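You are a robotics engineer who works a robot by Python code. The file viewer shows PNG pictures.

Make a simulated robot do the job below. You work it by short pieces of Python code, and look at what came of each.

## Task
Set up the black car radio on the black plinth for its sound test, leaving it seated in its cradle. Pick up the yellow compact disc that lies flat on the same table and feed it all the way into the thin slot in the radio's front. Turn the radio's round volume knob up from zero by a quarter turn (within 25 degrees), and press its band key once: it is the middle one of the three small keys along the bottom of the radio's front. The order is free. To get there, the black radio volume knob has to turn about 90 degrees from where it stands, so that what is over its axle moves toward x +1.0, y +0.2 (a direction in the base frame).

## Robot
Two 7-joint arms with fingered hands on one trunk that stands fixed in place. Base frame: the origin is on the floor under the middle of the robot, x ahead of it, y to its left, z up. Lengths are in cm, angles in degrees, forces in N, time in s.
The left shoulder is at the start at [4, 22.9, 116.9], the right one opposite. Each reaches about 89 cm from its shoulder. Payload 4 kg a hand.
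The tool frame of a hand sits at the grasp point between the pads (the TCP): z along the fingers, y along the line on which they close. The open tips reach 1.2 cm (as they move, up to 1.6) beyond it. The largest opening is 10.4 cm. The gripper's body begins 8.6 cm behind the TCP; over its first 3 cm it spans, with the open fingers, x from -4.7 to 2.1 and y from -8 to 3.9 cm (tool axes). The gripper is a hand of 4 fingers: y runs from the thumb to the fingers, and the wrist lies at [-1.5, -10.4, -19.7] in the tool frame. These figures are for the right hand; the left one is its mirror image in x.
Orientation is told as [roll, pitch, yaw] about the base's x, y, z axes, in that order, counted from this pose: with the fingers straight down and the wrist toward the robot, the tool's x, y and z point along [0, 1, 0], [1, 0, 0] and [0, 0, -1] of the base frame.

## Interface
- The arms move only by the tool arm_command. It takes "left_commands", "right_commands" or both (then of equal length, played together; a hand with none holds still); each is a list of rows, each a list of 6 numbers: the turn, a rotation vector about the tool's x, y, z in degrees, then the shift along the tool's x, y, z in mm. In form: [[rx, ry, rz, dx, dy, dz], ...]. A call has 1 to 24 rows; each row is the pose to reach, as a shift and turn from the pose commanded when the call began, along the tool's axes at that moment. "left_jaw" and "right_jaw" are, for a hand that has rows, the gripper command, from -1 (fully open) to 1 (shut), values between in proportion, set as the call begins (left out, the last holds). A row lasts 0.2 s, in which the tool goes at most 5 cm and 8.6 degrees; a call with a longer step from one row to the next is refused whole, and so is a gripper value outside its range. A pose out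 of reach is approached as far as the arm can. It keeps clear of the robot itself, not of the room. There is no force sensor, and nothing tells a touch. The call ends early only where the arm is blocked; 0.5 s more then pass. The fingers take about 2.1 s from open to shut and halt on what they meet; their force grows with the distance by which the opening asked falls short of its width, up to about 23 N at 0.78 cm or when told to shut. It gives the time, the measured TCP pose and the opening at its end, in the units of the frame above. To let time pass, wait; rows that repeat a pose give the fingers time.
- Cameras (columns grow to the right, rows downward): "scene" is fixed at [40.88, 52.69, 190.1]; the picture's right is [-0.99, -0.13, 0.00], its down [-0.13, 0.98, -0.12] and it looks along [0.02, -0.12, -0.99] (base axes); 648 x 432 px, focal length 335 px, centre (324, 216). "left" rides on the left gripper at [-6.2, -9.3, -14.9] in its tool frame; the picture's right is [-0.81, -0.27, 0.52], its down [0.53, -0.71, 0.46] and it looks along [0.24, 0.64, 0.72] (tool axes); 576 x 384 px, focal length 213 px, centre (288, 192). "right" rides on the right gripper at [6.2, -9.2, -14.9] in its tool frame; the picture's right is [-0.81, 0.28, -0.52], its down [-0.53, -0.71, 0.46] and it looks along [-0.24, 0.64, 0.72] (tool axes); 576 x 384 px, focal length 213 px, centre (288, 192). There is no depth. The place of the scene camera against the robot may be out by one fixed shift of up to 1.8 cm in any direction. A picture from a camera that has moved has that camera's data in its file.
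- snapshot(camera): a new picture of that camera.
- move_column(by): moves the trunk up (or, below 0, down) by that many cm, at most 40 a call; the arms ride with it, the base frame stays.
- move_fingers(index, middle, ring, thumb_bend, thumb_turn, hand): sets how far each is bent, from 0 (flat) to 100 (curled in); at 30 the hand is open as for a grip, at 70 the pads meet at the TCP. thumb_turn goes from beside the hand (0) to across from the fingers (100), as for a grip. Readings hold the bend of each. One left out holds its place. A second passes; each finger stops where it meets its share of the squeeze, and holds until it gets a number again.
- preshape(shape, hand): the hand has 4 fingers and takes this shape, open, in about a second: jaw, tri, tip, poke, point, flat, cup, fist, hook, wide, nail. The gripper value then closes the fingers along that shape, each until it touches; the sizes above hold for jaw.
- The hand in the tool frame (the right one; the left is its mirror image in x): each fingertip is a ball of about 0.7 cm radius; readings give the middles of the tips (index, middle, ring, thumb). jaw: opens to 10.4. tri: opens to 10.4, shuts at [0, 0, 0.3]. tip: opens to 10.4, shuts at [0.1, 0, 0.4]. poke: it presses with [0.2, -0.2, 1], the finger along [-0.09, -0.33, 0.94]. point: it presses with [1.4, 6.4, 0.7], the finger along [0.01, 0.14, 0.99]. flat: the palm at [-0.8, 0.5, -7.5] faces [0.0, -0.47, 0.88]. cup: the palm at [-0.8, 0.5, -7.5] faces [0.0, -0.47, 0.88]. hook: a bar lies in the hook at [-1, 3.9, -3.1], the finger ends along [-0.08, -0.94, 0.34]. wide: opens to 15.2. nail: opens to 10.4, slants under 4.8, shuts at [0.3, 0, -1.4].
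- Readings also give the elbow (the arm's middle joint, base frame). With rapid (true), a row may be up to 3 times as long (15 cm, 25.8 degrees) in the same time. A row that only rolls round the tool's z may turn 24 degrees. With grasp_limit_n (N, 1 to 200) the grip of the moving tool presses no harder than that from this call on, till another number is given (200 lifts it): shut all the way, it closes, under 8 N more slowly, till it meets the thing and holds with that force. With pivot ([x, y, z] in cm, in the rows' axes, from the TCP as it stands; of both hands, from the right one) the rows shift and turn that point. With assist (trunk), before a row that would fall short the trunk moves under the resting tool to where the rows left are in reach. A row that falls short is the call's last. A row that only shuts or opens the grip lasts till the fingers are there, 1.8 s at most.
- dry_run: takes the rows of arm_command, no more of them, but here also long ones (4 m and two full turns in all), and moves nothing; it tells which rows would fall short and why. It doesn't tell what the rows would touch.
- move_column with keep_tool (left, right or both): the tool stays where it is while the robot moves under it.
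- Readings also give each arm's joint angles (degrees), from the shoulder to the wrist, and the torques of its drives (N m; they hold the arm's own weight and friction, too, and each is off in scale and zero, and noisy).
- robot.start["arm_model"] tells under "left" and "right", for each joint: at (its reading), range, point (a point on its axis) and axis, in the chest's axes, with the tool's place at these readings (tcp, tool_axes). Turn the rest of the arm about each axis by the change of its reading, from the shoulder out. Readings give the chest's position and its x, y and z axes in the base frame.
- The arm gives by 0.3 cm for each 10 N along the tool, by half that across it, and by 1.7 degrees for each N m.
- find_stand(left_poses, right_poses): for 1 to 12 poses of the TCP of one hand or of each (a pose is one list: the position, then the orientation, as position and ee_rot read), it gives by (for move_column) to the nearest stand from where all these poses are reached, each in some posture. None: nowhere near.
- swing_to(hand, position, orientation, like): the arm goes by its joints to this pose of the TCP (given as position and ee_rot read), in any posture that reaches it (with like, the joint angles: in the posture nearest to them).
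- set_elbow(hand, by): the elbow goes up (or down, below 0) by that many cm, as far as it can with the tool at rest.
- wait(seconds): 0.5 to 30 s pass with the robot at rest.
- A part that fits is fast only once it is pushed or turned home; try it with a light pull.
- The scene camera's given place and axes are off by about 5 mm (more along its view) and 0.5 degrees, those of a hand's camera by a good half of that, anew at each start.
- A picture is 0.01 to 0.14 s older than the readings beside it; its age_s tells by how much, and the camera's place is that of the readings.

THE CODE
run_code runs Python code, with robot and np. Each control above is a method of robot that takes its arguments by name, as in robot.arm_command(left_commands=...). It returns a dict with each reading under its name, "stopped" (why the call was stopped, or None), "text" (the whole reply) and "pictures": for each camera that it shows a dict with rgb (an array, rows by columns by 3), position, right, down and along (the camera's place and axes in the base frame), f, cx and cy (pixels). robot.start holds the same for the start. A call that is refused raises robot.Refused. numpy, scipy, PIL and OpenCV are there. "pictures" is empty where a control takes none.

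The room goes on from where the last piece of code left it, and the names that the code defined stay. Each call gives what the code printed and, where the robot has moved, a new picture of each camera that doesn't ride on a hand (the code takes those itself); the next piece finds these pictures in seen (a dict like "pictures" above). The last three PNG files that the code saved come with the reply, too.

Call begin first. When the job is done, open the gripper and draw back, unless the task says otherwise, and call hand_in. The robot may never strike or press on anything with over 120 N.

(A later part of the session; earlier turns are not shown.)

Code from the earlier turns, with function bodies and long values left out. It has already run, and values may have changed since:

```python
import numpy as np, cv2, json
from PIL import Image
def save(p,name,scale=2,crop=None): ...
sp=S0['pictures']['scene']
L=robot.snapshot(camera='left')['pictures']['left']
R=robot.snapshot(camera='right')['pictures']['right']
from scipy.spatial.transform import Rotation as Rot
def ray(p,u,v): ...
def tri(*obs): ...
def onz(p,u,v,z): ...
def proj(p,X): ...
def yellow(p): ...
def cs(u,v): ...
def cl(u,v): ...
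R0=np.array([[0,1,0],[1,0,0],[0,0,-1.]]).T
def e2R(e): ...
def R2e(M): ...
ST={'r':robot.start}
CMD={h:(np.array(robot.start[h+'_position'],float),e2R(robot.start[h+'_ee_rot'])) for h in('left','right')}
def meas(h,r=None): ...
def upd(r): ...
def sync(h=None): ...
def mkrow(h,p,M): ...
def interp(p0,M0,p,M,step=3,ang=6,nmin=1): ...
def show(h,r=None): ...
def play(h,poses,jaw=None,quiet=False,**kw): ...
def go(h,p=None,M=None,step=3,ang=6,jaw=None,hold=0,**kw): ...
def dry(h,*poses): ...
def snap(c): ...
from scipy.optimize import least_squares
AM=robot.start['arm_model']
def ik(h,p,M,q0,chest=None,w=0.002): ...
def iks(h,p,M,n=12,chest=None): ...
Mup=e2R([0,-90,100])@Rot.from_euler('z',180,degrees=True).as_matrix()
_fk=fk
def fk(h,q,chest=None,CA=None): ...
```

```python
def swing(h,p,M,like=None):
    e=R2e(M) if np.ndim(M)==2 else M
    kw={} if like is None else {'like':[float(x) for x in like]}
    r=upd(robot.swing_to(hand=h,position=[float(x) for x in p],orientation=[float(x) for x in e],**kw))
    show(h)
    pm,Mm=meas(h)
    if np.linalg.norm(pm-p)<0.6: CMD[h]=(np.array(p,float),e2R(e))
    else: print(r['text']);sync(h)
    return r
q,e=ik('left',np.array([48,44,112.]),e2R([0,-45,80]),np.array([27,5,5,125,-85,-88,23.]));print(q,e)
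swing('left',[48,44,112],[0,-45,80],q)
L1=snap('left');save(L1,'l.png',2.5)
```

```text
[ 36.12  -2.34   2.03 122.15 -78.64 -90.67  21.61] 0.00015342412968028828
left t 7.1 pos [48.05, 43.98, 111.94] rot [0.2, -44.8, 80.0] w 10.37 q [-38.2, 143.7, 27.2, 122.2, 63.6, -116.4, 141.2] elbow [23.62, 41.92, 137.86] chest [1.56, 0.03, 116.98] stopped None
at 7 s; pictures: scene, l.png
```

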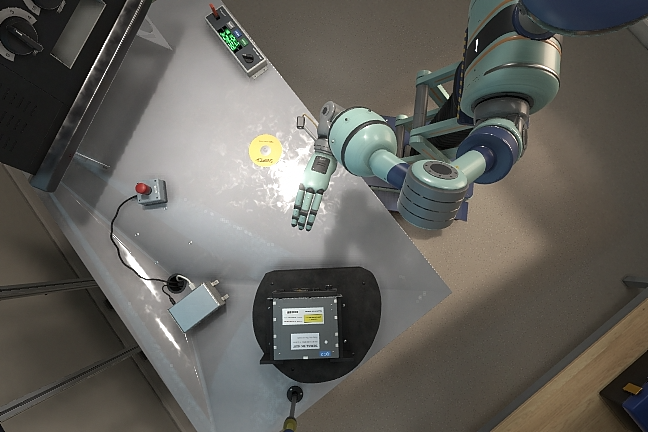

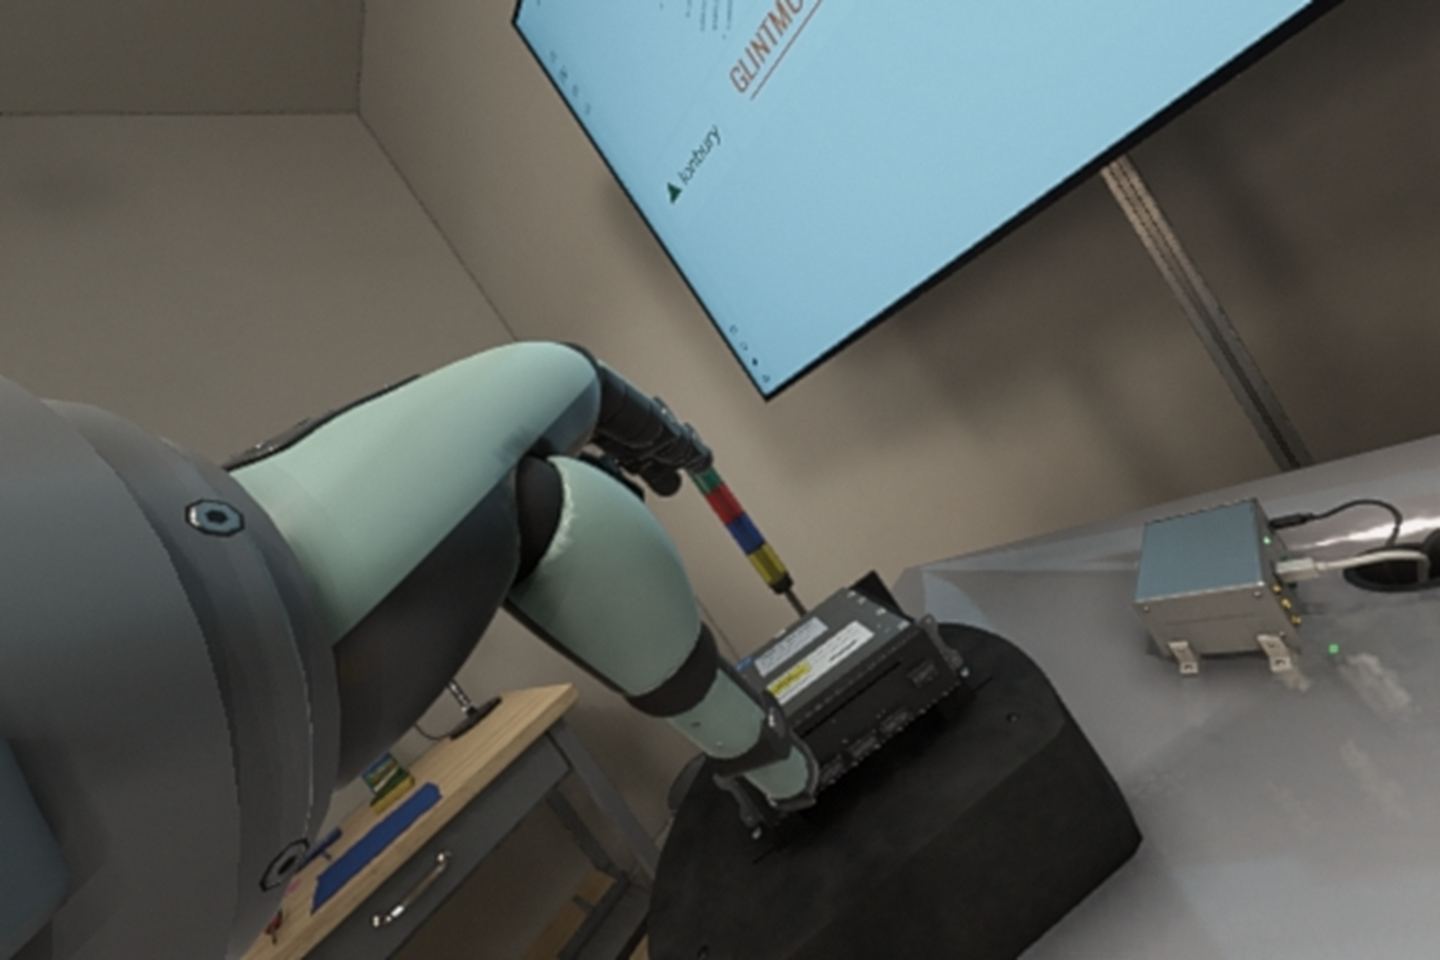

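```python
def nrm(v): v=np.array(v,float);return v/np.linalg.norm(v)
def rotm(a,t):
    K=np.array([[0,-a[2],a[1]],[a[2],0,-a[0]],[-a[1],a[0],0]]);return np.eye(3)+np.sin(t)*K+(1-np.cos(t))*K@K
def sub1(w,u,v):
    u=u-w*(w@u);v=v-w*(w@v);return np.arctan2(w@np.cross(u,v),u@v)
def dec3(w1,w2,w3,Rm):
    u=w3;v=Rm@w3;c=w1@w2
    al=(c*(w2@u)-w1@v)/(c*c-1);be=(c*(w1@v)-w2@u)/(c*c-1);cr=np.cross(w1,w2)
    g2=(1-al*al-be*be-2*al*be*c)/(cr@cr)
    if g2<0:return []
    out=[]
    for g in(np.sqrt(g2),-np.sqrt(g2)):
        z=al*w1+be*w2+g*cr
        t2=sub1(w2,u,z);t1=sub1(w1,z,v)
        R3=(rotm(w1,t1)@rotm(w2,t2)).T@Rm
        t3=sub1(w3,w2,R3@w2);out.append(np.degrees([t1,t2,t3]))
    return out
wrap=lambda a:(a+180)%360-180
def allik(h,p,M,cz=117,n=36):
    if np.ndim(M)==1:M=e2R(M)
    m=AM[h];W=[nrm(a) for a in m['axis']];P=np.array(m['point']);at=np.array(m['at']);rg=np.array(m['range'])
    T=rotm(np.array([0,1.,0]),0.0267);c=np.array([3.1,0.03,cz])
    pc=T.T@(np.array(p,float)-c);Mc=T.T@M
    Rt=Mc@np.array(m['tool_axes'])
    w=pc+Rt@(P[5]-np.array(m['tcp']))
    S=P[1];D=np.linalg.norm(w-S)
    qs=np.arange(rg[3,0],rg[3,1]+.1,1.)
    ws=np.array([P[3]+rotm(W[3],np.radians(q-at[3]))@(P[5]-P[3]) for q in qs]);ds=np.linalg.norm(ws-S,axis=1)
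    i0=ds.argmax()
    if D>ds.max() or D<ds[-1]:return []
    q4=np.interp(D,ds[i0:][::-1],qs[i0:][::-1]);R4=rotm(W[3],np.radians(q4-at[3]))
    a=nrm(P[3]+R4@(P[5]-P[3])-S);b=nrm(w-S)
    ax=np.cross(a,b);Ra=rotm(nrm(ax),np.arctan2(np.linalg.norm(ax),a@b))
    out=[]
    for ph in np.linspace(0,2*np.pi,n,endpoint=False):
        Rs=rotm(b,ph)@Ra
        el=c+T@(S+Rs@(P[3]-S))
        for s in dec3(W[0],W[1],W[2],Rs):
            for t in dec3(W[4],W[5],W[6],(Rs@R4).T@Rt):
                q=wrap(np.r_[s+at[:3],q4,t+at[4:]])
                mg=np.minimum(q-rg[:,0],rg[:,1]-q).min()
                if mg>0: out.append((mg,q,el,c+T@w))
    return out
def axes(z,y):
    z=nrm(z);y=np.array(y,float);y=nrm(y-z*(z@y));return np.c_[np.cross(y,z),y,z]
def dirv(yaw,el=0): 
    return np.array([np.cos(np.radians(yaw))*np.cos(np.radians(el)),np.sin(np.radians(yaw))*np.cos(np.radians(el)),np.sin(np.radians(el))])
def best(h,p,M,czs=(100,110,117,128),q2min=8):
    for cz in czs:
        o=[x for x in allik(h,p,M,cz) if x[1][1]>q2min]
        if not o: print('  ',cz,'none');continue
        for nm,f in(('dn',lambda x:x[1][1]<60),('up',lambda x:x[1][1]>=60)):
            oo=sorted([x for x in o if f(x)],key=lambda x:-x[0])
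            if oo: x=oo[0];print('  ',cz,nm,round(x[0]),np.round(x[1]),'el',np.round(x[2]),'wr',np.round(x[3]),len(oo))
print('check');best('left',[48,44,112],[0,-45,80],(117,))
for yaw in(100,70):
  for s in(1,-1):
    print('disc',yaw,s);best('left',[45,57,96],axes(dirv(yaw),[0,0,s]))
ex=dirv(10);ey=dirv(100);ez=np.array([0,0,1.])
for ang in(0,45,90,135,180):
    y=ez*np.cos(np.radians(ang))+ex*np.sin(np.radians(ang))
    print('knob',ang);best('left',[38.5,61,94],axes(ey,y))
```

```text
check
   117 dn 12 [  36.   10.   -6.  122.  108.  103. -155.] el [28. 28. 91.] wr [ 43.  23. 119.] 4
disc 100 1
   100 dn 40 [  21.   17.   10.  102. -108.  -73.   60.] el [20. 33. 70.] wr [47. 37. 86.] 14
   110 dn 34 [  15.   16.    8.   92.   68.   81. -106.] el [16. 33. 79.] wr [47. 37. 86.] 12
   117 dn 32 [ 14.  10.  13.  82.  60.  83. -93.] el [16. 29. 85.] wr [47. 37. 86.] 10
   128 dn 19 [ 18.  10.  10.  57.  61.  96. -76.] el [18. 30. 97.] wr [47. 37. 86.] 10
disc 100 -1
   100 dn 4 [ 52.   8.  18. 100. 110. 111.  30.] el [34. 29. 81.] wr [ 50.  38. 106.] 4
   100 up 13 [-34. 134.  19. 100.  82. -97. -50.] el [ 22.  47. 119.] wr [ 50.  38. 106.] 8
   110 dn 6 [ 123.   57. -141.  100.   66. -104.  -44.] el [ 24.  51. 119.] wr [ 50.  38. 106.] 4
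   110 up 16 [-50. 129.  27. 100.  73. -97. -41.] el [ 25.  49. 122.] wr [ 50.  38. 106.] 10
   117 dn 12 [ 106.   60. -129.   98. -121.  103.  139.] el [ 25.  51. 120.] wr [ 50.  38. 106.] 8
   117 up 8 [-55. 139.  15.  98.  78. -82. -32.] el [ 29.  45. 129.] wr [ 50.  38. 106.] 10
   128 dn 19 [  86.   56. -122.   89. -127.   96.  144.] el [ 27.  50. 125.] wr [ 50.  38. 106.] 22
disc 70 1
   100 dn 23 [  9.   9.  24. 121. -93. -38.  67.] el [13. 30. 67.] wr [37. 39. 86.] 14
   100 up 16 [   3.   66.  -14.  121.  115.   99. -100.] el [ 9. 54. 85.] wr [37. 39. 86.] 6
   110 dn 34 [  -2.   15.   16.  110. -105.  -54.   90.] el [ 7. 33. 77.] wr [37. 39. 86.] 12
   110 up 11 [  3.  61. -26. 110. 109. 104. -89.] el [ 9. 53. 92.] wr [37. 39. 86.] 4
   117 dn 44 [  -5.   23.    6.  100. -104.  -69.   99.] el [ 5. 37. 85.] wr [37. 39. 86.] 16
   128 dn 40 [ -2.  17.   6.  78.  64.  75. -62.] el [ 7. 33. 95.] wr [37. 39. 86.] 16
disc 70 -1
   100 dn 4 [ 44.  10.  22. 121. 135. 111.   7.] el [31. 30. 77.] wr [ 40.  38. 106.] 1
   100 up 23 [-14. 123.   8. 121.  63. -85. -64.] el [ 13.  51. 118.] wr [ 40.  38. 106.] 16
   110 dn 12 [ 26.  10.  22. 122. 143. 103.  22.] el [23. 30. 81.] wr [ 40.  38. 106.] 6
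   110 up 22 [-33. 116.  14. 122.  50. -87. -55.] el [ 17.  54. 121.] wr [ 40.  38. 106.] 20
   117 dn 18 [  16.   13.   19.  119.  -32.  -97. -146.] el [17. 31. 85.] wr [ 40.  38. 106.] 9
   117 up 20 [-43. 127.   7. 119.  47. -76. -39.] el [ 22.  50. 130.] wr [ 40.  38. 106.] 19
   128 dn 32 [   6.   11.   18.  110.  -32.  -83. -132.] el [11. 30. 95.] wr [ 40.  38. 106.] 11
   128 up 27 [  78.   71. -113.  110.   25.  -88.  -51.] el [ 19.  55. 124.] wr [ 40.  38. 106.] 12
knob 0
   100 dn 34 [  11.   16.   20.  110. -106.  -66.   64.] el [14. 33. 68.] wr [40. 41. 84.] 14
   110 dn 37 [   5.   14.   18.   99. -112.  -76.   79.] el [11. 32. 77.] wr [40. 41. 84.] 12
   117 dn 32 [  3.  15.  15.  88.  67.  83. -91.] el [10. 32. 84.] wr [40. 41. 84.] 12
   128 dn 24 [  9.  11.  18.  63.  60.  91. -71.] el [13. 30. 95.] wr [40. 41. 84.] 10
knob 45
   100 dn 17 [  7.  10.  28. 127. -70. -44.  -3.] el [12. 30. 67.] wr [34. 40. 88.] 11
   100 up 14 [ -12.   68.    3.  127.  129.  101. -152.] el [ 6. 55. 87.] wr [34. 40. 88.] 6
   110 dn 27 [ -3.   8.  25. 117. -90. -46.  25.] el [ 6. 29. 76.] wr [34. 40. 88.] 14
   110 up 10 [ -10.   64.  -14.  117.  122.  105. -139.] el [ 6. 54. 94.] wr [34. 40. 88.] 4
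   117 dn 37 [ -9.  17.  16. 107. -93. -60.  40.] el [ 3. 34. 84.] wr [34. 40. 88.] 14
   117 up 7 [  -3.   62.  -28.  107.  120.  108. -129.] el [ 7. 53. 99.] wr [34. 40. 88.] 2
   128 dn 42 [  -8.   19.    8.   87. -100.  -71.   59.] el [ 3. 35. 96.] wr [34. 40. 88.] 16
knob 90
   100 dn 10 [ 18.   9.  32. 134. -33. -67. -77.] el [18. 30. 69.] wr [32. 40. 96.] 14
   100 up 10 [ -46.   83.   41.  134.   -8. -102.    1.] el [ 5. 57. 97.] wr [32. 40. 96.] 15
   110 dn 16 [ -2.  15.  26. 128. -42. -61. -49.] el [ 7. 33. 77.] wr [32. 40. 96.] 12
   110 up 16 [-21.  73.   2. 128. -24. -99.   5.] el [  5.  56. 100.] wr [32. 40. 96.] 13
   117 dn 23 [ -6.   8.  26. 121. -51. -50. -39.] el [ 5. 29. 83.] wr [32. 40. 96.] 12
   117 up 20 [-16.  65.  -8. 121. -34. -95.   8.] el [  4.  54. 102.] wr [32. 40. 96.] 15
   128 dn 39 [-14.  20.  12. 105. -65. -57.  -5.] el [ 0. 35. 96.] wr [32. 40. 96.] 11
   128 up 19 [ -1.  64. -38. 105. -37. -96.  26.] el [  8.  53. 111.] wr [32. 40. 96.] 8
knob 135
   100 dn 17 [  36.    9.   30.  127.  -43.  -95. -124.] el [27. 30. 74.] wr [ 36.  40. 102.] 10
   100 up 17 [ -2. 109.  -4. 127.  41. -98. -16.] el [  9.  56. 111.] wr [ 36.  40. 102.] 14
   110 dn 18 [  15.   15.   26.  126.  -34.  -91. -101.] el [16. 33. 79.] wr [ 36.  40. 102.] 10
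   110 up 18 [-25. 108.   1. 126.  31. -95.  -3.] el [ 13.  56. 118.] wr [ 36.  40. 102.] 15
   117 dn 23 [  8.   9.  27. 121. -37. -80. -95.] el [13. 30. 84.] wr [ 36.  40. 102.] 12
   117 up 22 [-44. 118.   3. 121.  31. -88.  16.] el [ 19.  53. 126.] wr [ 36.  40. 102.] 15
   128 dn 35 [ -3.  14.  20. 109. -38. -72. -72.] el [ 6. 32. 95.] wr [ 36.  40. 102.] 13
   128 up 22 [  76.   74. -120.  109.   13.  -93.    8.] el [ 17.  55. 123.] wr [ 36.  40. 102.] 6
knob 180
   100 dn 7 [ 45.  10.  26. 111. 114. 108.  23.] el [31. 30. 78.] wr [ 43.  42. 104.] 2
   100 up 20 [ -21.  127.    6.  111. -104.   95.  132.] el [ 16.  50. 118.] wr [ 43.  42. 104.] 10
   110 dn 9 [ 30.  10.  26. 110. 123. 106.  38.] el [24. 30. 82.] wr [ 43.  42. 104.] 4
   110 up 20 [ -39.  119.   14.  110. -114.   95.  141.] el [ 19.  53. 122.] wr [ 43.  42. 104.] 14
   117 dn 11 [ 21.  12.  23. 107. 130. 104.  50.] el [19. 31. 86.] wr [ 43.  42. 104.] 4
   117 up 16 [-50. 130.   7. 107.  69. -80. -28.] el [ 25.  49. 129.] wr [ 43.  42. 104.] 16
   128 dn 21 [ 13.  11.  22.  97. 134.  94.  66.] el [15. 30. 96.] wr [ 43.  42. 104.] 12
   128 up 20 [  81.   67. -119.   97. -135.   95.  145.] el [ 21.  53. 124.] wr [ 43.  42. 104.] 10
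at 7 s; pictures: none, as the robot has not moved
```

```python
def bsave(p,name,scale=2,crop=None,g=0.5,rot=0):
    a=(255*(p['rgb']/255.)**g).astype(np.uint8)
    im=Image.fromarray(a)
    if crop: im=im.crop(crop)
    im=im.resize((int(im.width*scale),int(im.height*scale)),Image.BICUBIC)
    if rot: im=im.rotate(rot,Image.BICUBIC)
    im.save(name)
bsave(L1,'l.png',9,(275,220,405,345))
```

```text
at 7 s; pictures: l.png
```

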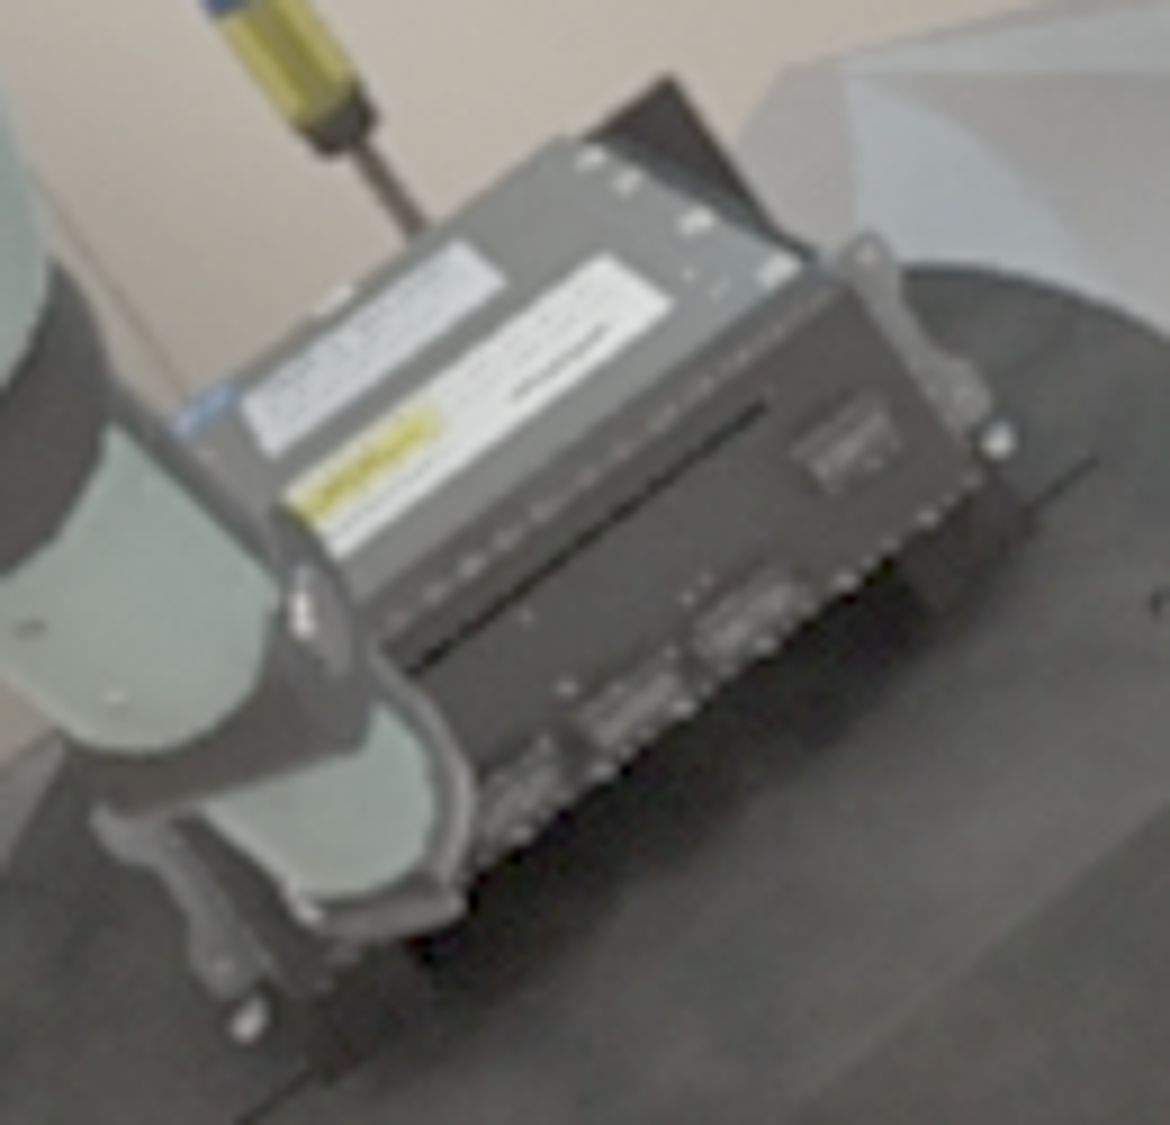

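```python
r=upd(robot.move_column(by=11));sync();show('left')
def pick(h,p,M,cz=None,f=lambda q:12<q[1]<60 and q[5]<0):
    cz=cz or ST['r']['chest position'][2]
    o=sorted([x for x in allik(h,p,M,cz,72) if f(x[1])],key=lambda x:-x[0]);print('pick',round(o[0][0]),np.round(o[0][1]),np.round(o[0][2]));return o[0][1]
Ml=axes(dirv(80),[1,0,1])
q=pick('left',[47,48,111],Ml)
swing('left',[47,48,111],Ml,q)
L2=snap('left');bsave(L2,'l.png',2.5,g=0.7)
```

```text
left t 9.0 pos [48.1, 44.11, 123.04] rot [0.3, -44.8, 79.9] w 10.37 q [-38.2, 143.6, 27.3, 122.5, 63.6, -116.6, 141.3] elbow [23.75, 42.45, 148.78] chest [1.72, 0.08, 127.94] stopped None
pick 24 [ -5.  13.   4. 120. -89. -50.  28.] [ 5. 31. 94.]
Traceback (most recent call last):
  File "code10", line 8, in <module>
    swing('left',[47,48,111],Ml,q)
    ~~~~~^^^^^^^^^^^^^^^^^^^^^^^^^
  File "code7", line 5, in swing
    r=upd(robot.swing_to(hand=h,position=[float(x) for x in p],orientation=[float(x) for x in e],**kw))
          ~~~~~~~~~~~~~~^^^^^^^^^^^^^^^^^^^^^^^^^^^^^^^^^^^^^^^^^^^^^^^^^^^^^^^^^^^^^^^^^^^^^^^^^^^^^^
Refused: it found no way there; nothing moved
at 9 s; pictures: scene
```

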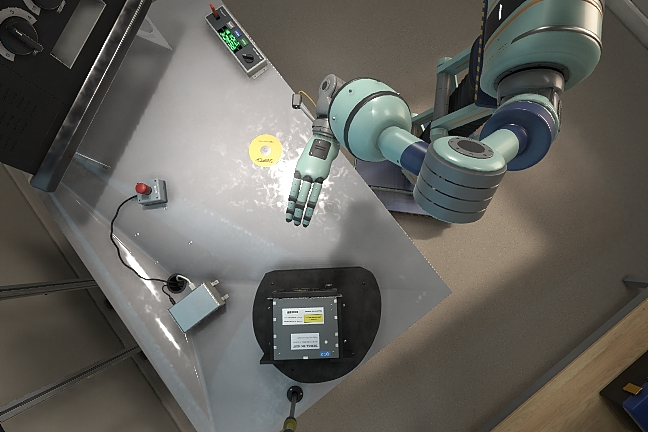

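```python
d=dry('left',([58,42,122],[0,-45,30]))
if 'every row' in d['text']:
    go('left',[58,42,122],[0,-45,30],step=4,ang=8)
    r=upd(robot.set_elbow(hand='left',by=-35));show('left');print(r['text'][:200])
```

```text
every row is in reach
left fingertips at the last pose, as now bent (base frame): [[61.9, 43.5, 126.0], [61.2, 45.0, 126.0], [60.2, 46.4, 126.4], [54.4, 39.9, 117.8]]
left t 10.9 pos [58.0, 42.12, 121.96] rot [0.3, -45.1, 29.7] w 10.37 q [-27.5, 126.4, 14.1, 128.1, 15.7, -74.7, 122.1] elbow [16.38, 49.89, 145.21] chest [1.68, 0.05, 127.93] stopped None
  err [ 0.    0.12 -0.04] 0.25
left t 12.7 pos [57.87, 41.95, 122.0] rot [0.0, -45.2, 29.9] w 10.37 q [-61.3, 105.7, 59.7, 128.3, 10.6, -81.1, 95.9] elbow [15.04, 55.29, 132.36] chest [1.71, 0.07, 127.96] stopped None
clock: 12.7
left_position: [57.87, 41.95, 122.0]
left_ee_rot: [0.0, -45.2, 29.9]
left_width: 10.37
left_shape: jaw
left_bend: [30.0, 30.0, 30.0, 30.0, 97.0]
left_fingertips: [[-0.61, 5.79, 0.34], [1.1
at 13 s; pictures: scene
```

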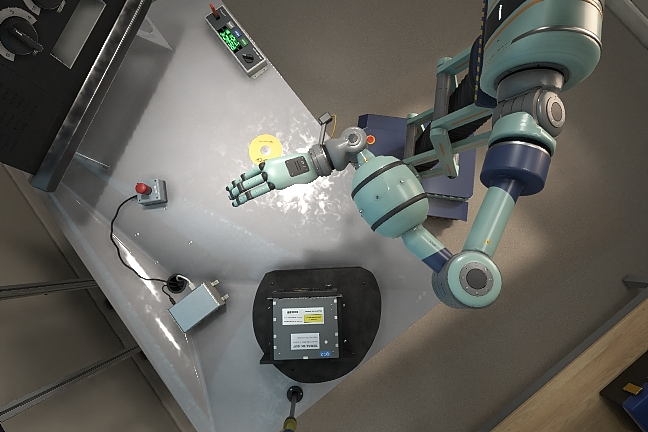

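```python
for p,e in [([60,42,120],[0,-45,30]),([55,45,112],[0,-60,30]),([50,45,112],[0,-70,50])]:
    try:
        q=pick('left',p,e,f=lambda q:25<q[1]<70 and q[5]<0)
        swing('left',p,e,q)
        if ST['r']['left_joint angles'][1]<80:break
    except robot.Refused as x: print('ref',x)
```

```text
pick 20 [ 27.  28.   2. 124. -11. -77.  29.] [ 22.  39. 102.]
left t 18.2 pos [59.96, 42.07, 120.13] rot [0.0, -44.8, 29.8] w 10.38 q [62.9, 71.7, -60.8, 124.1, 3.8, -81.0, 81.7] elbow [16.7, 54.83, 123.35] chest [1.66, 0.03, 128.16] stopped None
at 18 s; pictures: scene
```

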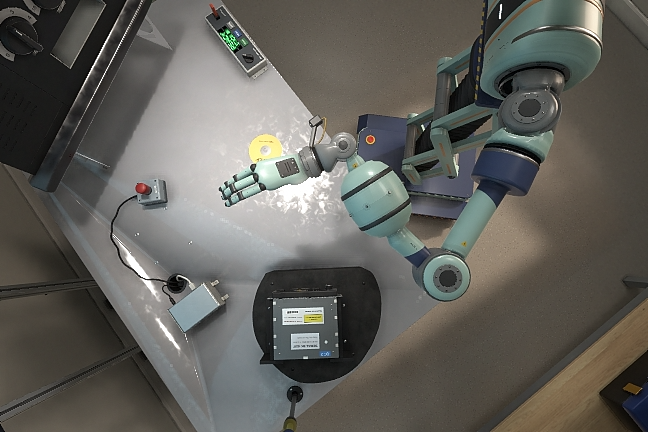

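```python
r=upd(robot.set_elbow(hand='left',by=-22));show('left')
d=dry('left',([47,48,111],Ml))
if 'every row' in d['text']:
    go('left',[47,48,111],Ml,step=3,ang=8)
L2=snap('left');bsave(L2,'l.png',2.5,g=0.7)
```

```text
left t 20.8 pos [59.99, 41.98, 120.03] rot [0.1, -44.9, 29.7] w 10.38 q [27.5, 19.9, 6.4, 124.1, -12.3, -76.0, 19.8] elbow [21.48, 35.26, 100.81] chest [1.72, 0.05, 128.08] stopped None
every row is in reach
left fingertips at the last pose, as now bent (base frame): [[51.5, 47.5, 114.8], [50.4, 47.8, 116.0], [49.2, 47.6, 117.2], [43.0, 48.9, 106.8]]
left t 22.9 pos [46.91, 47.92, 111.17] rot [90.1, -45.2, -10.2] w 10.38 q [-5.2, 27.7, -5.6, 120.6, -81.6, -65.4, 28.7] elbow [4.54, 38.66, 97.16] chest [1.66, -0.02, 128.01] stopped None
  err [-0.09 -0.08  0.17] 0.28
at 23 s; pictures: scene, l.png
```

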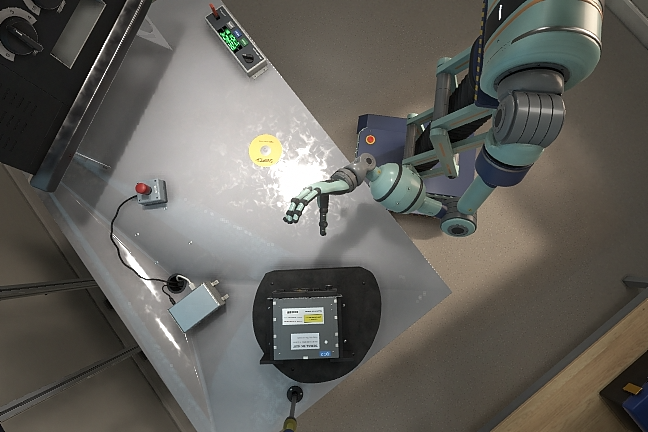

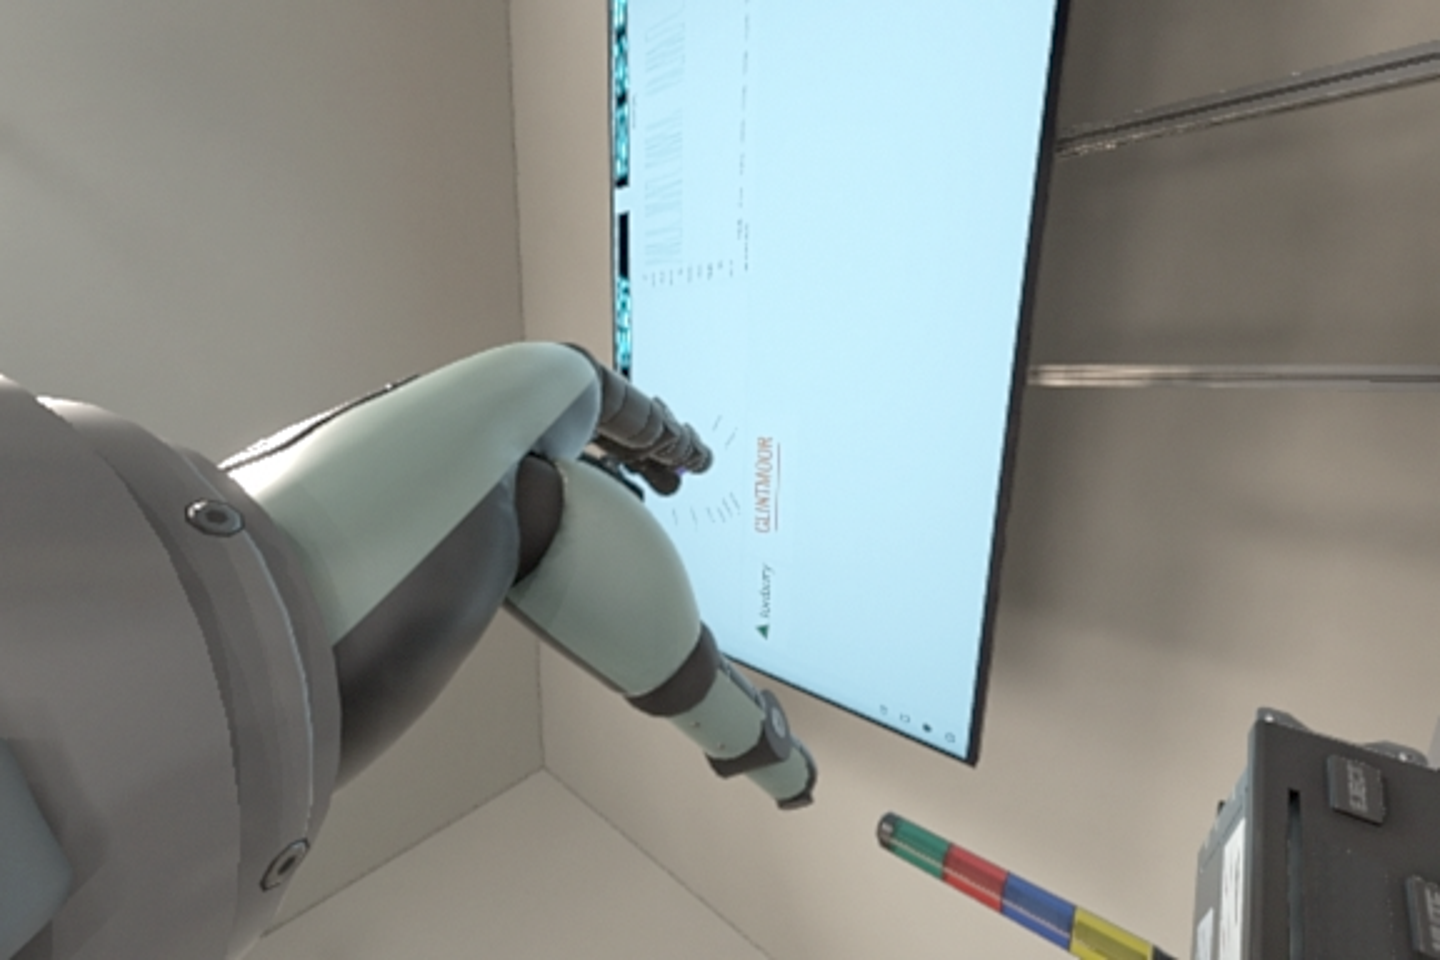

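```python
pm,Mm=meas('left')
RC={'left':Mm.T@np.c_[L2['right'],L2['down'],L2['along']]};TC={'left':Mm.T@(L2['position']-pm)}
print(RC,TC)
def campose(h,c,along,right):
    a=nrm(along);r=np.array(right,float);r=nrm(r-a*(a@r));C=np.c_[r,np.cross(a,r),a]
    M=C@RC[h].T;return np.array(c,float)-M@TC[h],M
p,M=campose('left',[43,43,100],dirv(88,15),[0,0,-1])
print(p,R2e(M));d=dry('left',(p,M))
if 'every row' in d['text']:
    go('left',p,M,step=2,ang=6,hold=2)
L3=snap('left');bsave(L3,'l.png',2.5,g=0.7)
```

```text
{'left': array([[-0.81,  0.53,  0.24],
       [-0.28, -0.71,  0.65],
       [ 0.52,  0.46,  0.73]])} {'left': array([ -6.32,  -9.37, -14.95])}
[ 40.1   60.89 104.77] [ 69.87 -25.68  35.75]
every row is in reach
left fingertips at the last pose, as now bent (base frame): [[44.6, 64.2, 106.7], [43.7, 64.4, 108.1], [43.0, 64.2, 109.8], [35.7, 57.9, 102.2]]
left t 25.0 pos [39.98, 60.9, 104.69] rot [69.7, -25.6, 36.1] w 10.38 q [4.1, 21.1, 11.7, 110.0, -64.2, -81.6, 5.8] elbow [9.2, 36.14, 96.61] chest [1.71, -0.05, 128.03] stopped None
  err [-0.12  0.01 -0.08] 0.32
at 25 s; pictures: scene, l.png
```

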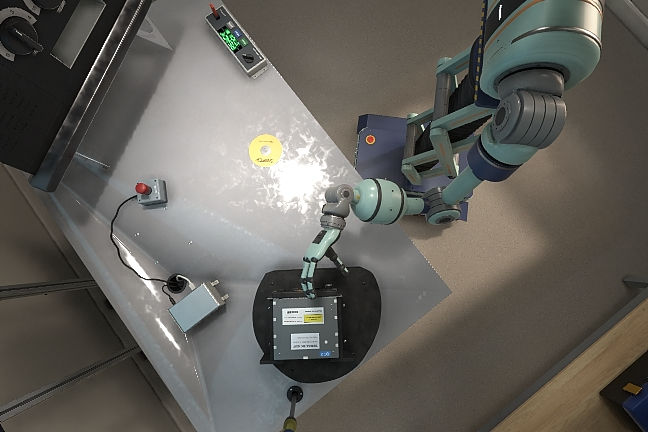

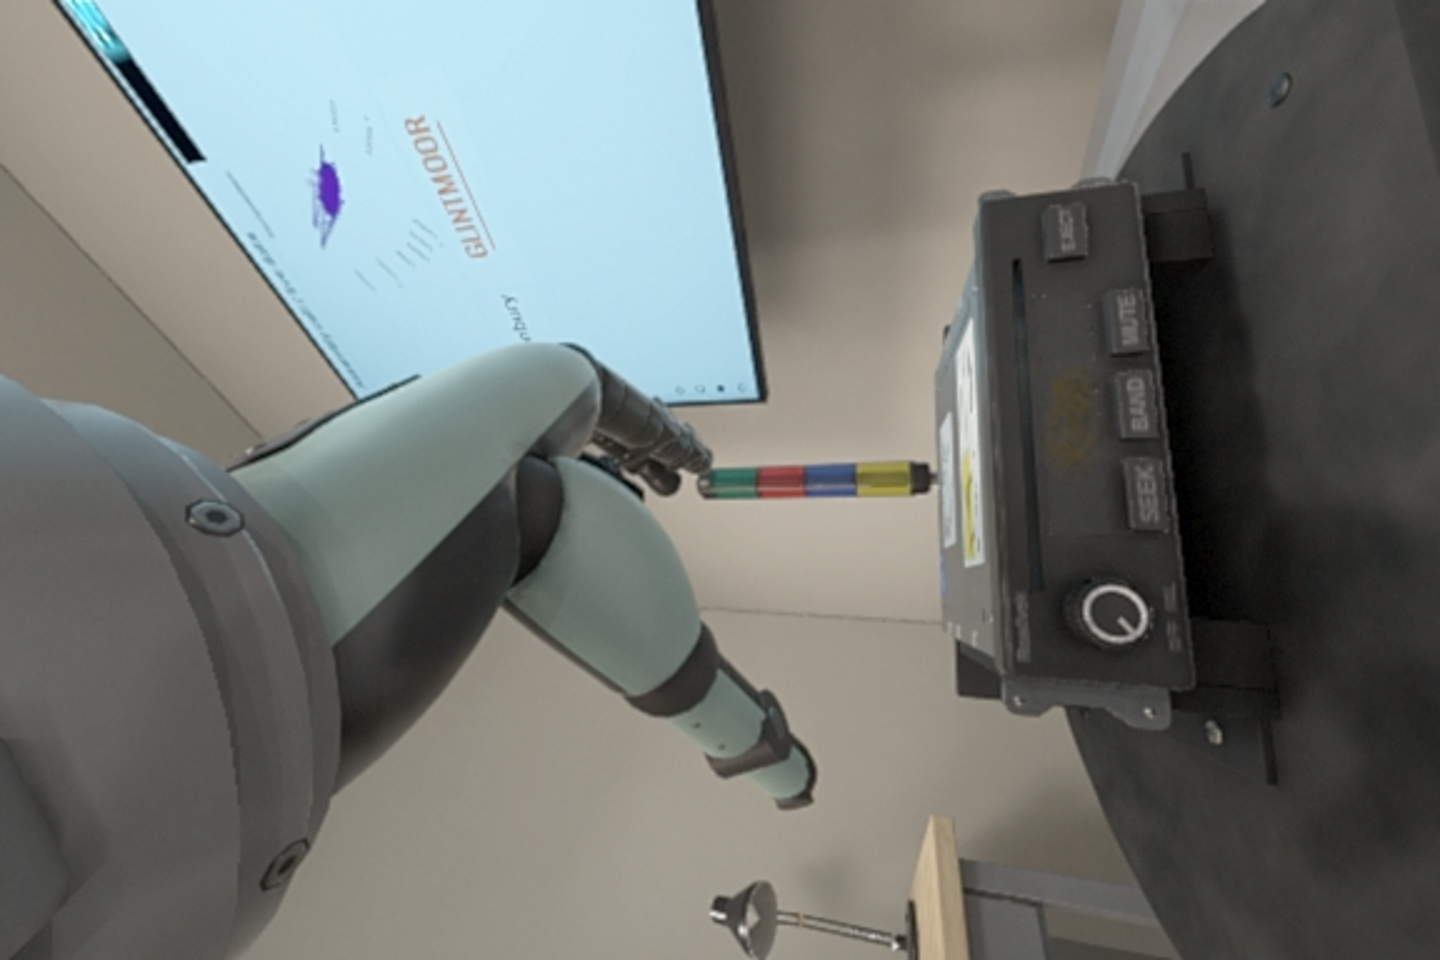

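```python
V={'a':L3}
def view(name,c,al,right=[0,0,-1],h='left'):
    p,M=campose(h,c,al,right);d=dry(h,(p,M))
    if 'every row' in d['text']:
        go(h,p,M,step=2,ang=6,hold=2);upd(robot.wait(seconds=0.5));V[name]=snap(h)
view('b',[52,47,97],dirv(105,28))
view('c',[36,45,97],dirv(75,28))
for k in 'abc': bsave(V[k],k+'.png',4,(330,40,576,340),g=0.6)
```

```text
every row is in reach
left fingertips at the last pose, as now bent (base frame): [[47.9, 65.8, 108.4], [47.0, 65.3, 109.8], [46.5, 64.6, 111.3], [40.9, 58.3, 102.4]]
left t 26.7 pos [44.3, 61.69, 105.53] rot [82.2, -33.1, 46.6] w 10.38 q [21.4, 21.2, 3.9, 80.6, -85.5, -90.7, 17.6] elbow [18.33, 35.55, 99.4] chest [1.71, -0.05, 128.03] stopped None
  err [-0.09 -0.09 -0.12] 0.09
every row is in reach
left fingertips at the last pose, as now bent (base frame): [[41.8, 63.3, 108.4], [40.8, 63.4, 109.8], [40.1, 63.0, 111.3], [32.0, 60.4, 102.4]]
left t 29.2 pos [36.66, 61.6, 105.66] rot [82.0, -33.0, 17.1] w 10.38 q [-14.8, 28.6, 12.4, 117.5, -68.2, -72.1, 20.5] elbow [-0.75, 39.99, 98.53] chest [1.67, -0.05, 128.02] stopped None
  err [-0.14 -0.01  0.01] 0.36
at 30 s; pictures: scene, a.png, b.png, c.png
```

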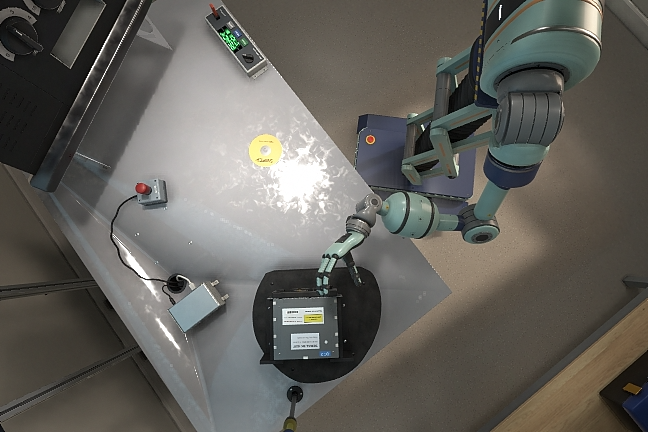

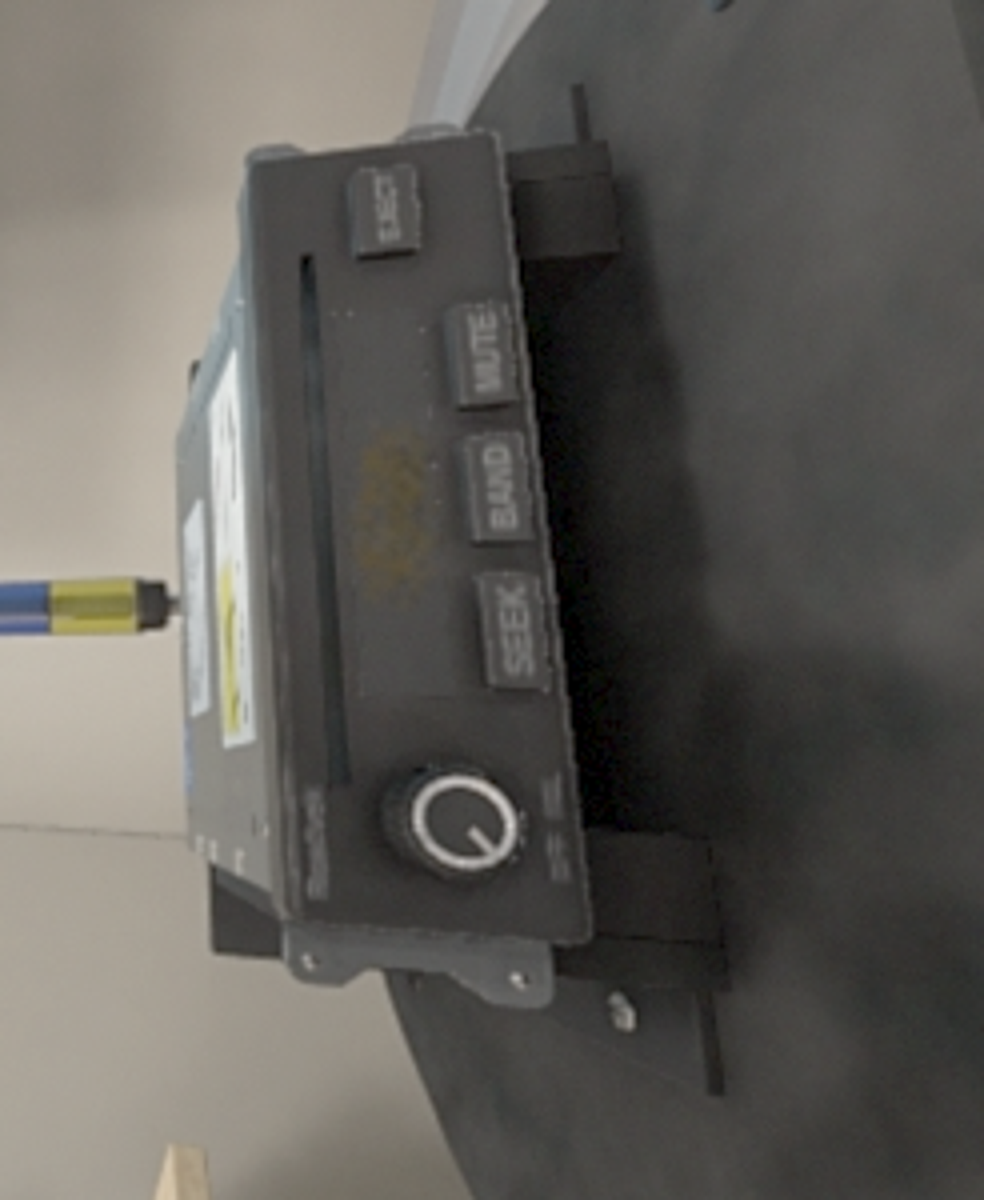

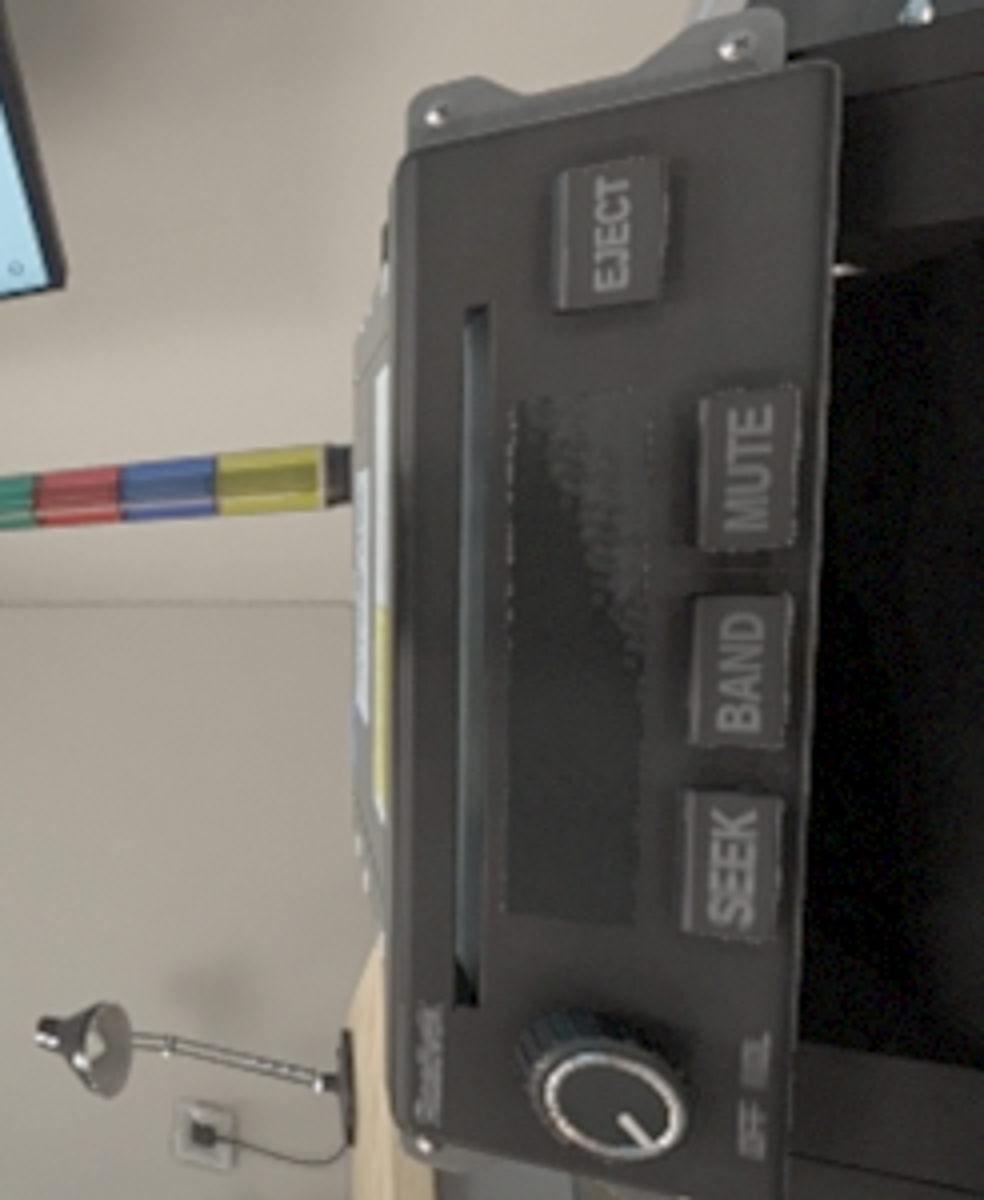

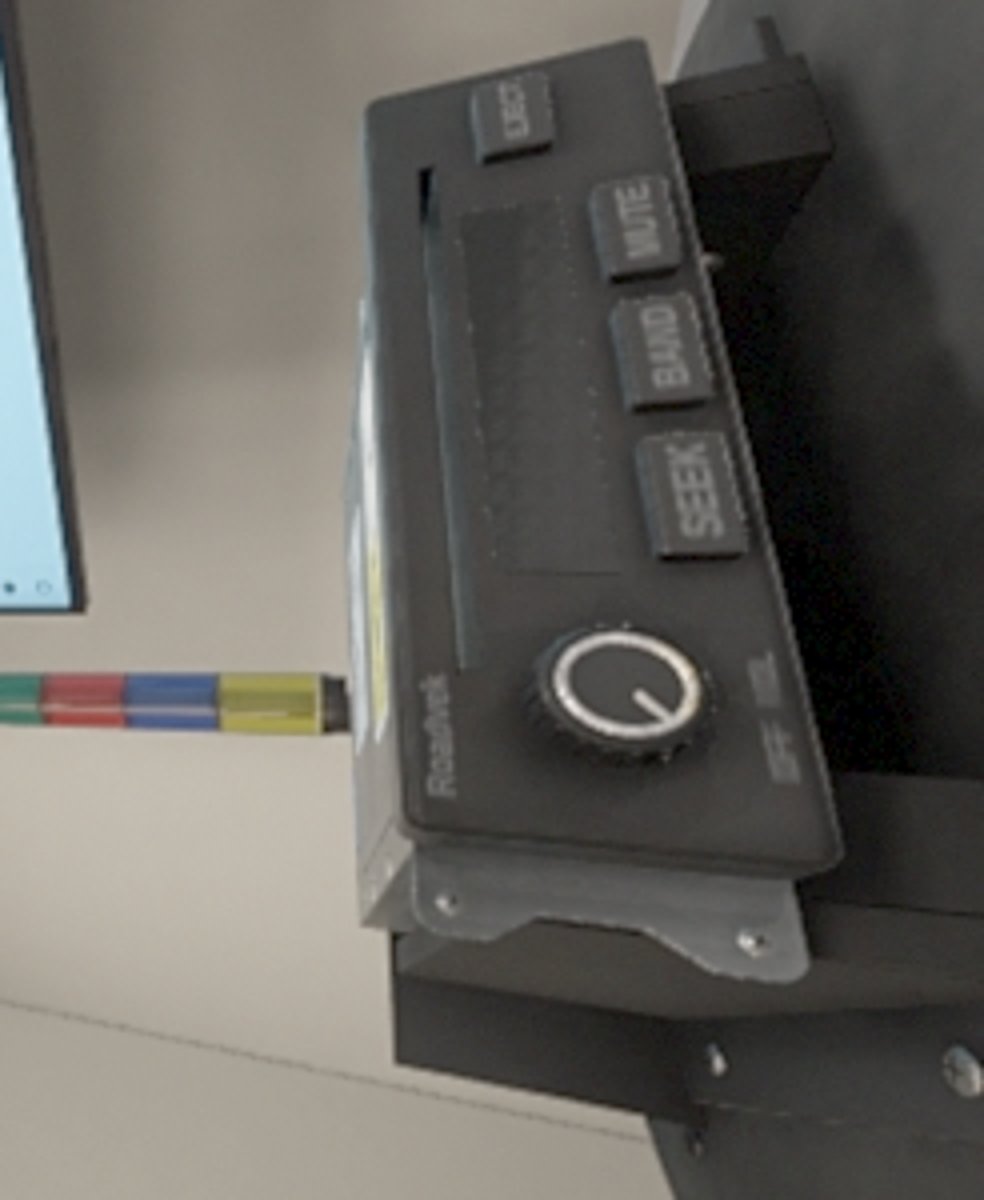

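```python
def cv(k,u,v): return (V[k],330+(u+.5)/4-.5,40+(v+.5)/4-.5)
F={
'knob':dict(a=(465,821),b=(612,1106),c=(625,686)),
'slotRtop':dict(a=(301,255),b=(464,308),c=(420,169)),
'slotRbot':dict(a=(314,254),b=(489,303),c=(434,166)),
'slotLtop':dict(a=(328,784),b=(453,1005),c=(458,668)),
'slotLbot':dict(a=(351,783),b=(478,1006),c=(484,667)),
'band':dict(a=(503,487),b=(742,673),c=(672,348)),
'seek':dict(a=(518,630),b=(733,867),c=(697,491)),
'mute':dict(a=(486,353),b=(751,467),c=(642,222)),
'eject':dict(a=(391,208),b=(614,233),c=(516,110)),
'scrLT':dict(a=(309,962),b=(425,1145),c=(447,902)),
'scrLB':dict(a=(519,980),c=(753,941)),
'cRB':dict(a=(497,131),b=(838,62),c=(645,38)),
'cRT':dict(a=(252,165),b=(402,154),c=(368,104)),
'cLT':dict(a=(290,920),b=(400,1130),c=(408,832)),
'cLB':dict(a=(592,944),c=(843,872)),
'cradRB':dict(a=(620,252),c=(833,152)),
}
PT={}
for n,f in F.items():
    X,res=tri(*[cv(k,*uv) for k,uv in f.items()]);PT[n]=X;print(n,X,res,'radio frame',np.array([X@ex,X@ey,X[2]]))
```

```text
knob [39.43 62.62 92.41] [0.06, 0.01, 0.06] radio frame [49.7  54.82 92.41]
slotRtop [52.34 65.99 94.37] [0.09, 0.03, 0.09] radio frame [63.01 55.9  94.37]
slotRbot [52.37 66.02 94.06] [0.11, 0.04, 0.07] radio frame [63.04 55.92 94.06]
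slotLtop [39.87 63.89 94.4 ] [0.13, 0.03, 0.1] radio frame [50.36 55.99 94.4 ]
slotLbot [39.91 63.92 94.  ] [0.1, 0.03, 0.09] radio frame [50.41 56.02 94.  ]
band [46.27 64.63 90.79] [0.08, 0.02, 0.1] radio frame [56.79 55.61 90.79]
seek [43.19 64.08 90.83] [0.08, 0.02, 0.07] radio frame [53.66 55.61 90.83]
mute [49.4  65.18 90.82] [0.11, 0.03, 0.09] radio frame [59.97 55.61 90.82]
eject [53.16 65.7  92.53] [0.1, 0.04, 0.07] radio frame [63.76 55.47 92.53]
scrLT [35.7  64.86 94.58] [0.11, 0.02, 0.09] radio frame [46.42 57.68 94.58]
scrLB [35.76 64.64 90.63] [0.08, 0.08] radio frame [46.44 57.45 90.63]
cRB [55.14 66.65 89.93] [0.08, 0.03, 0.05] radio frame [65.88 56.06 89.93]
cRT [55.12 66.69 95.29] [0.12, 0.04, 0.09] radio frame [65.87 56.1  95.29]
cLT [36.86 63.85 95.2 ] [0.09, 0.06, 0.04] radio frame [47.39 56.48 95.2 ]
cLB [36.94 63.6  89.88] [0.05, 0.05] radio frame [47.42 56.22 89.88]
cradRB [52.63 68.51 86.54] [0.08, 0.08] radio frame [63.73 58.33 86.54]
at 30 s; pictures: none, as the robot has not moved
```

```python
ex=nrm(PT['mute']-PT['seek']);print(np.degrees(np.arctan2(ex[1],ex[0])),np.degrees(np.arctan2(*(PT['slotRtop']-PT['slotLtop'])[[1,0]])))
ex=dirv(9.8);ey=dirv(99.8)
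def RF(a,b,z): return a*ex+b*ey+z*ez
def toRF(X): X=np.array(X);return np.array([X@ex,X@ey,X[2]])
def Mclock(ang,yaw=99.8,el=0): return axes(dirv(yaw,el),ez*np.cos(np.radians(ang))+ex*np.sin(np.radians(ang)))
go('left',CMD['left'][0]+[2,-10,0])
go('left',RF(50,44,99),Mclock(60),ang=8)
ims=[]
for sh in('tip','nail','poke'):
    r=upd(robot.preshape(shape=sh,hand='left'));print(sh,r['left_width'],r['left_bend'],r['left_fingertips'])
    if sh!='poke':
        r=play('left',[CMD['left']]*6,jaw=0.5,quiet=True);print(' ',r['left_width'],r['left_bend'],r['left_fingertips'])
    p=snap('left');V[sh]=p;bsave(p,sh+'.png',2.5,g=0.7)
```

```text
10.062993448122052 9.550484599780827
left t 31.0 pos [38.73, 51.39, 105.81] rot [81.9, -33.0, 17.1] w 10.38 q [-8.2, 20.7, -1.1, 121.3, -79.1, -79.6, 13.2] elbow [2.22, 34.94, 95.93] chest [1.69, -0.04, 128.06] stopped None
  err [-0.07 -0.22  0.16] 0.35
left t 32.0 pos [41.72, 52.18, 98.91] rot [89.8, -29.9, 9.8] w 10.38 q [-7.5, 22.7, -5.6, 105.1, -85.5, -77.0, 25.1] elbow [2.51, 35.79, 96.02] chest [1.73, -0.07, 128.05] stopped None
  err [-0.06  0.31 -0.09] 0.22
tip 9.8 [31.0, 90.0, 93.0, 30.0, 97.0] [[0.0, 5.79, 0.15], [0.89, -0.27, -4.28], [2.51, -0.75, -5.18], [-0.05, -5.91, 0.19]]
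  2.82 [60.0, 93.0, 95.0, 58.0, 100.0] [[-0.02, 1.88, 0.4], [0.86, -0.42, -4.69], [2.5, -0.71, -5.49], [-0.02, -2.12, 0.17]]
nail 9.28 [31.0, 93.0, 95.0, 33.0, 98.0] [[0.09, 5.91, 0.24], [0.86, -0.42, -4.69], [2.5, -0.71, -5.49], [0.0, -5.93, 0.21]]
  2.62 [71.0, 93.0, 95.0, 50.0, 100.0] [[-0.1, 1.99, -1.37], [0.86, -0.42, -4.69], [2.5, -0.71, -5.49], [-0.23, -2.09, -1.58]]
poke 0.0 [70.0, 90.0, 91.0, 100.0, 96.0] [[-0.21, 0.3, 0.32], [0.87, -0.38, -4.19], [2.5, -0.65, -4.91], [-0.97, 0.09, -3.95]]
at 42 s; pictures: scene, tip.png, nail.png, poke.png
```

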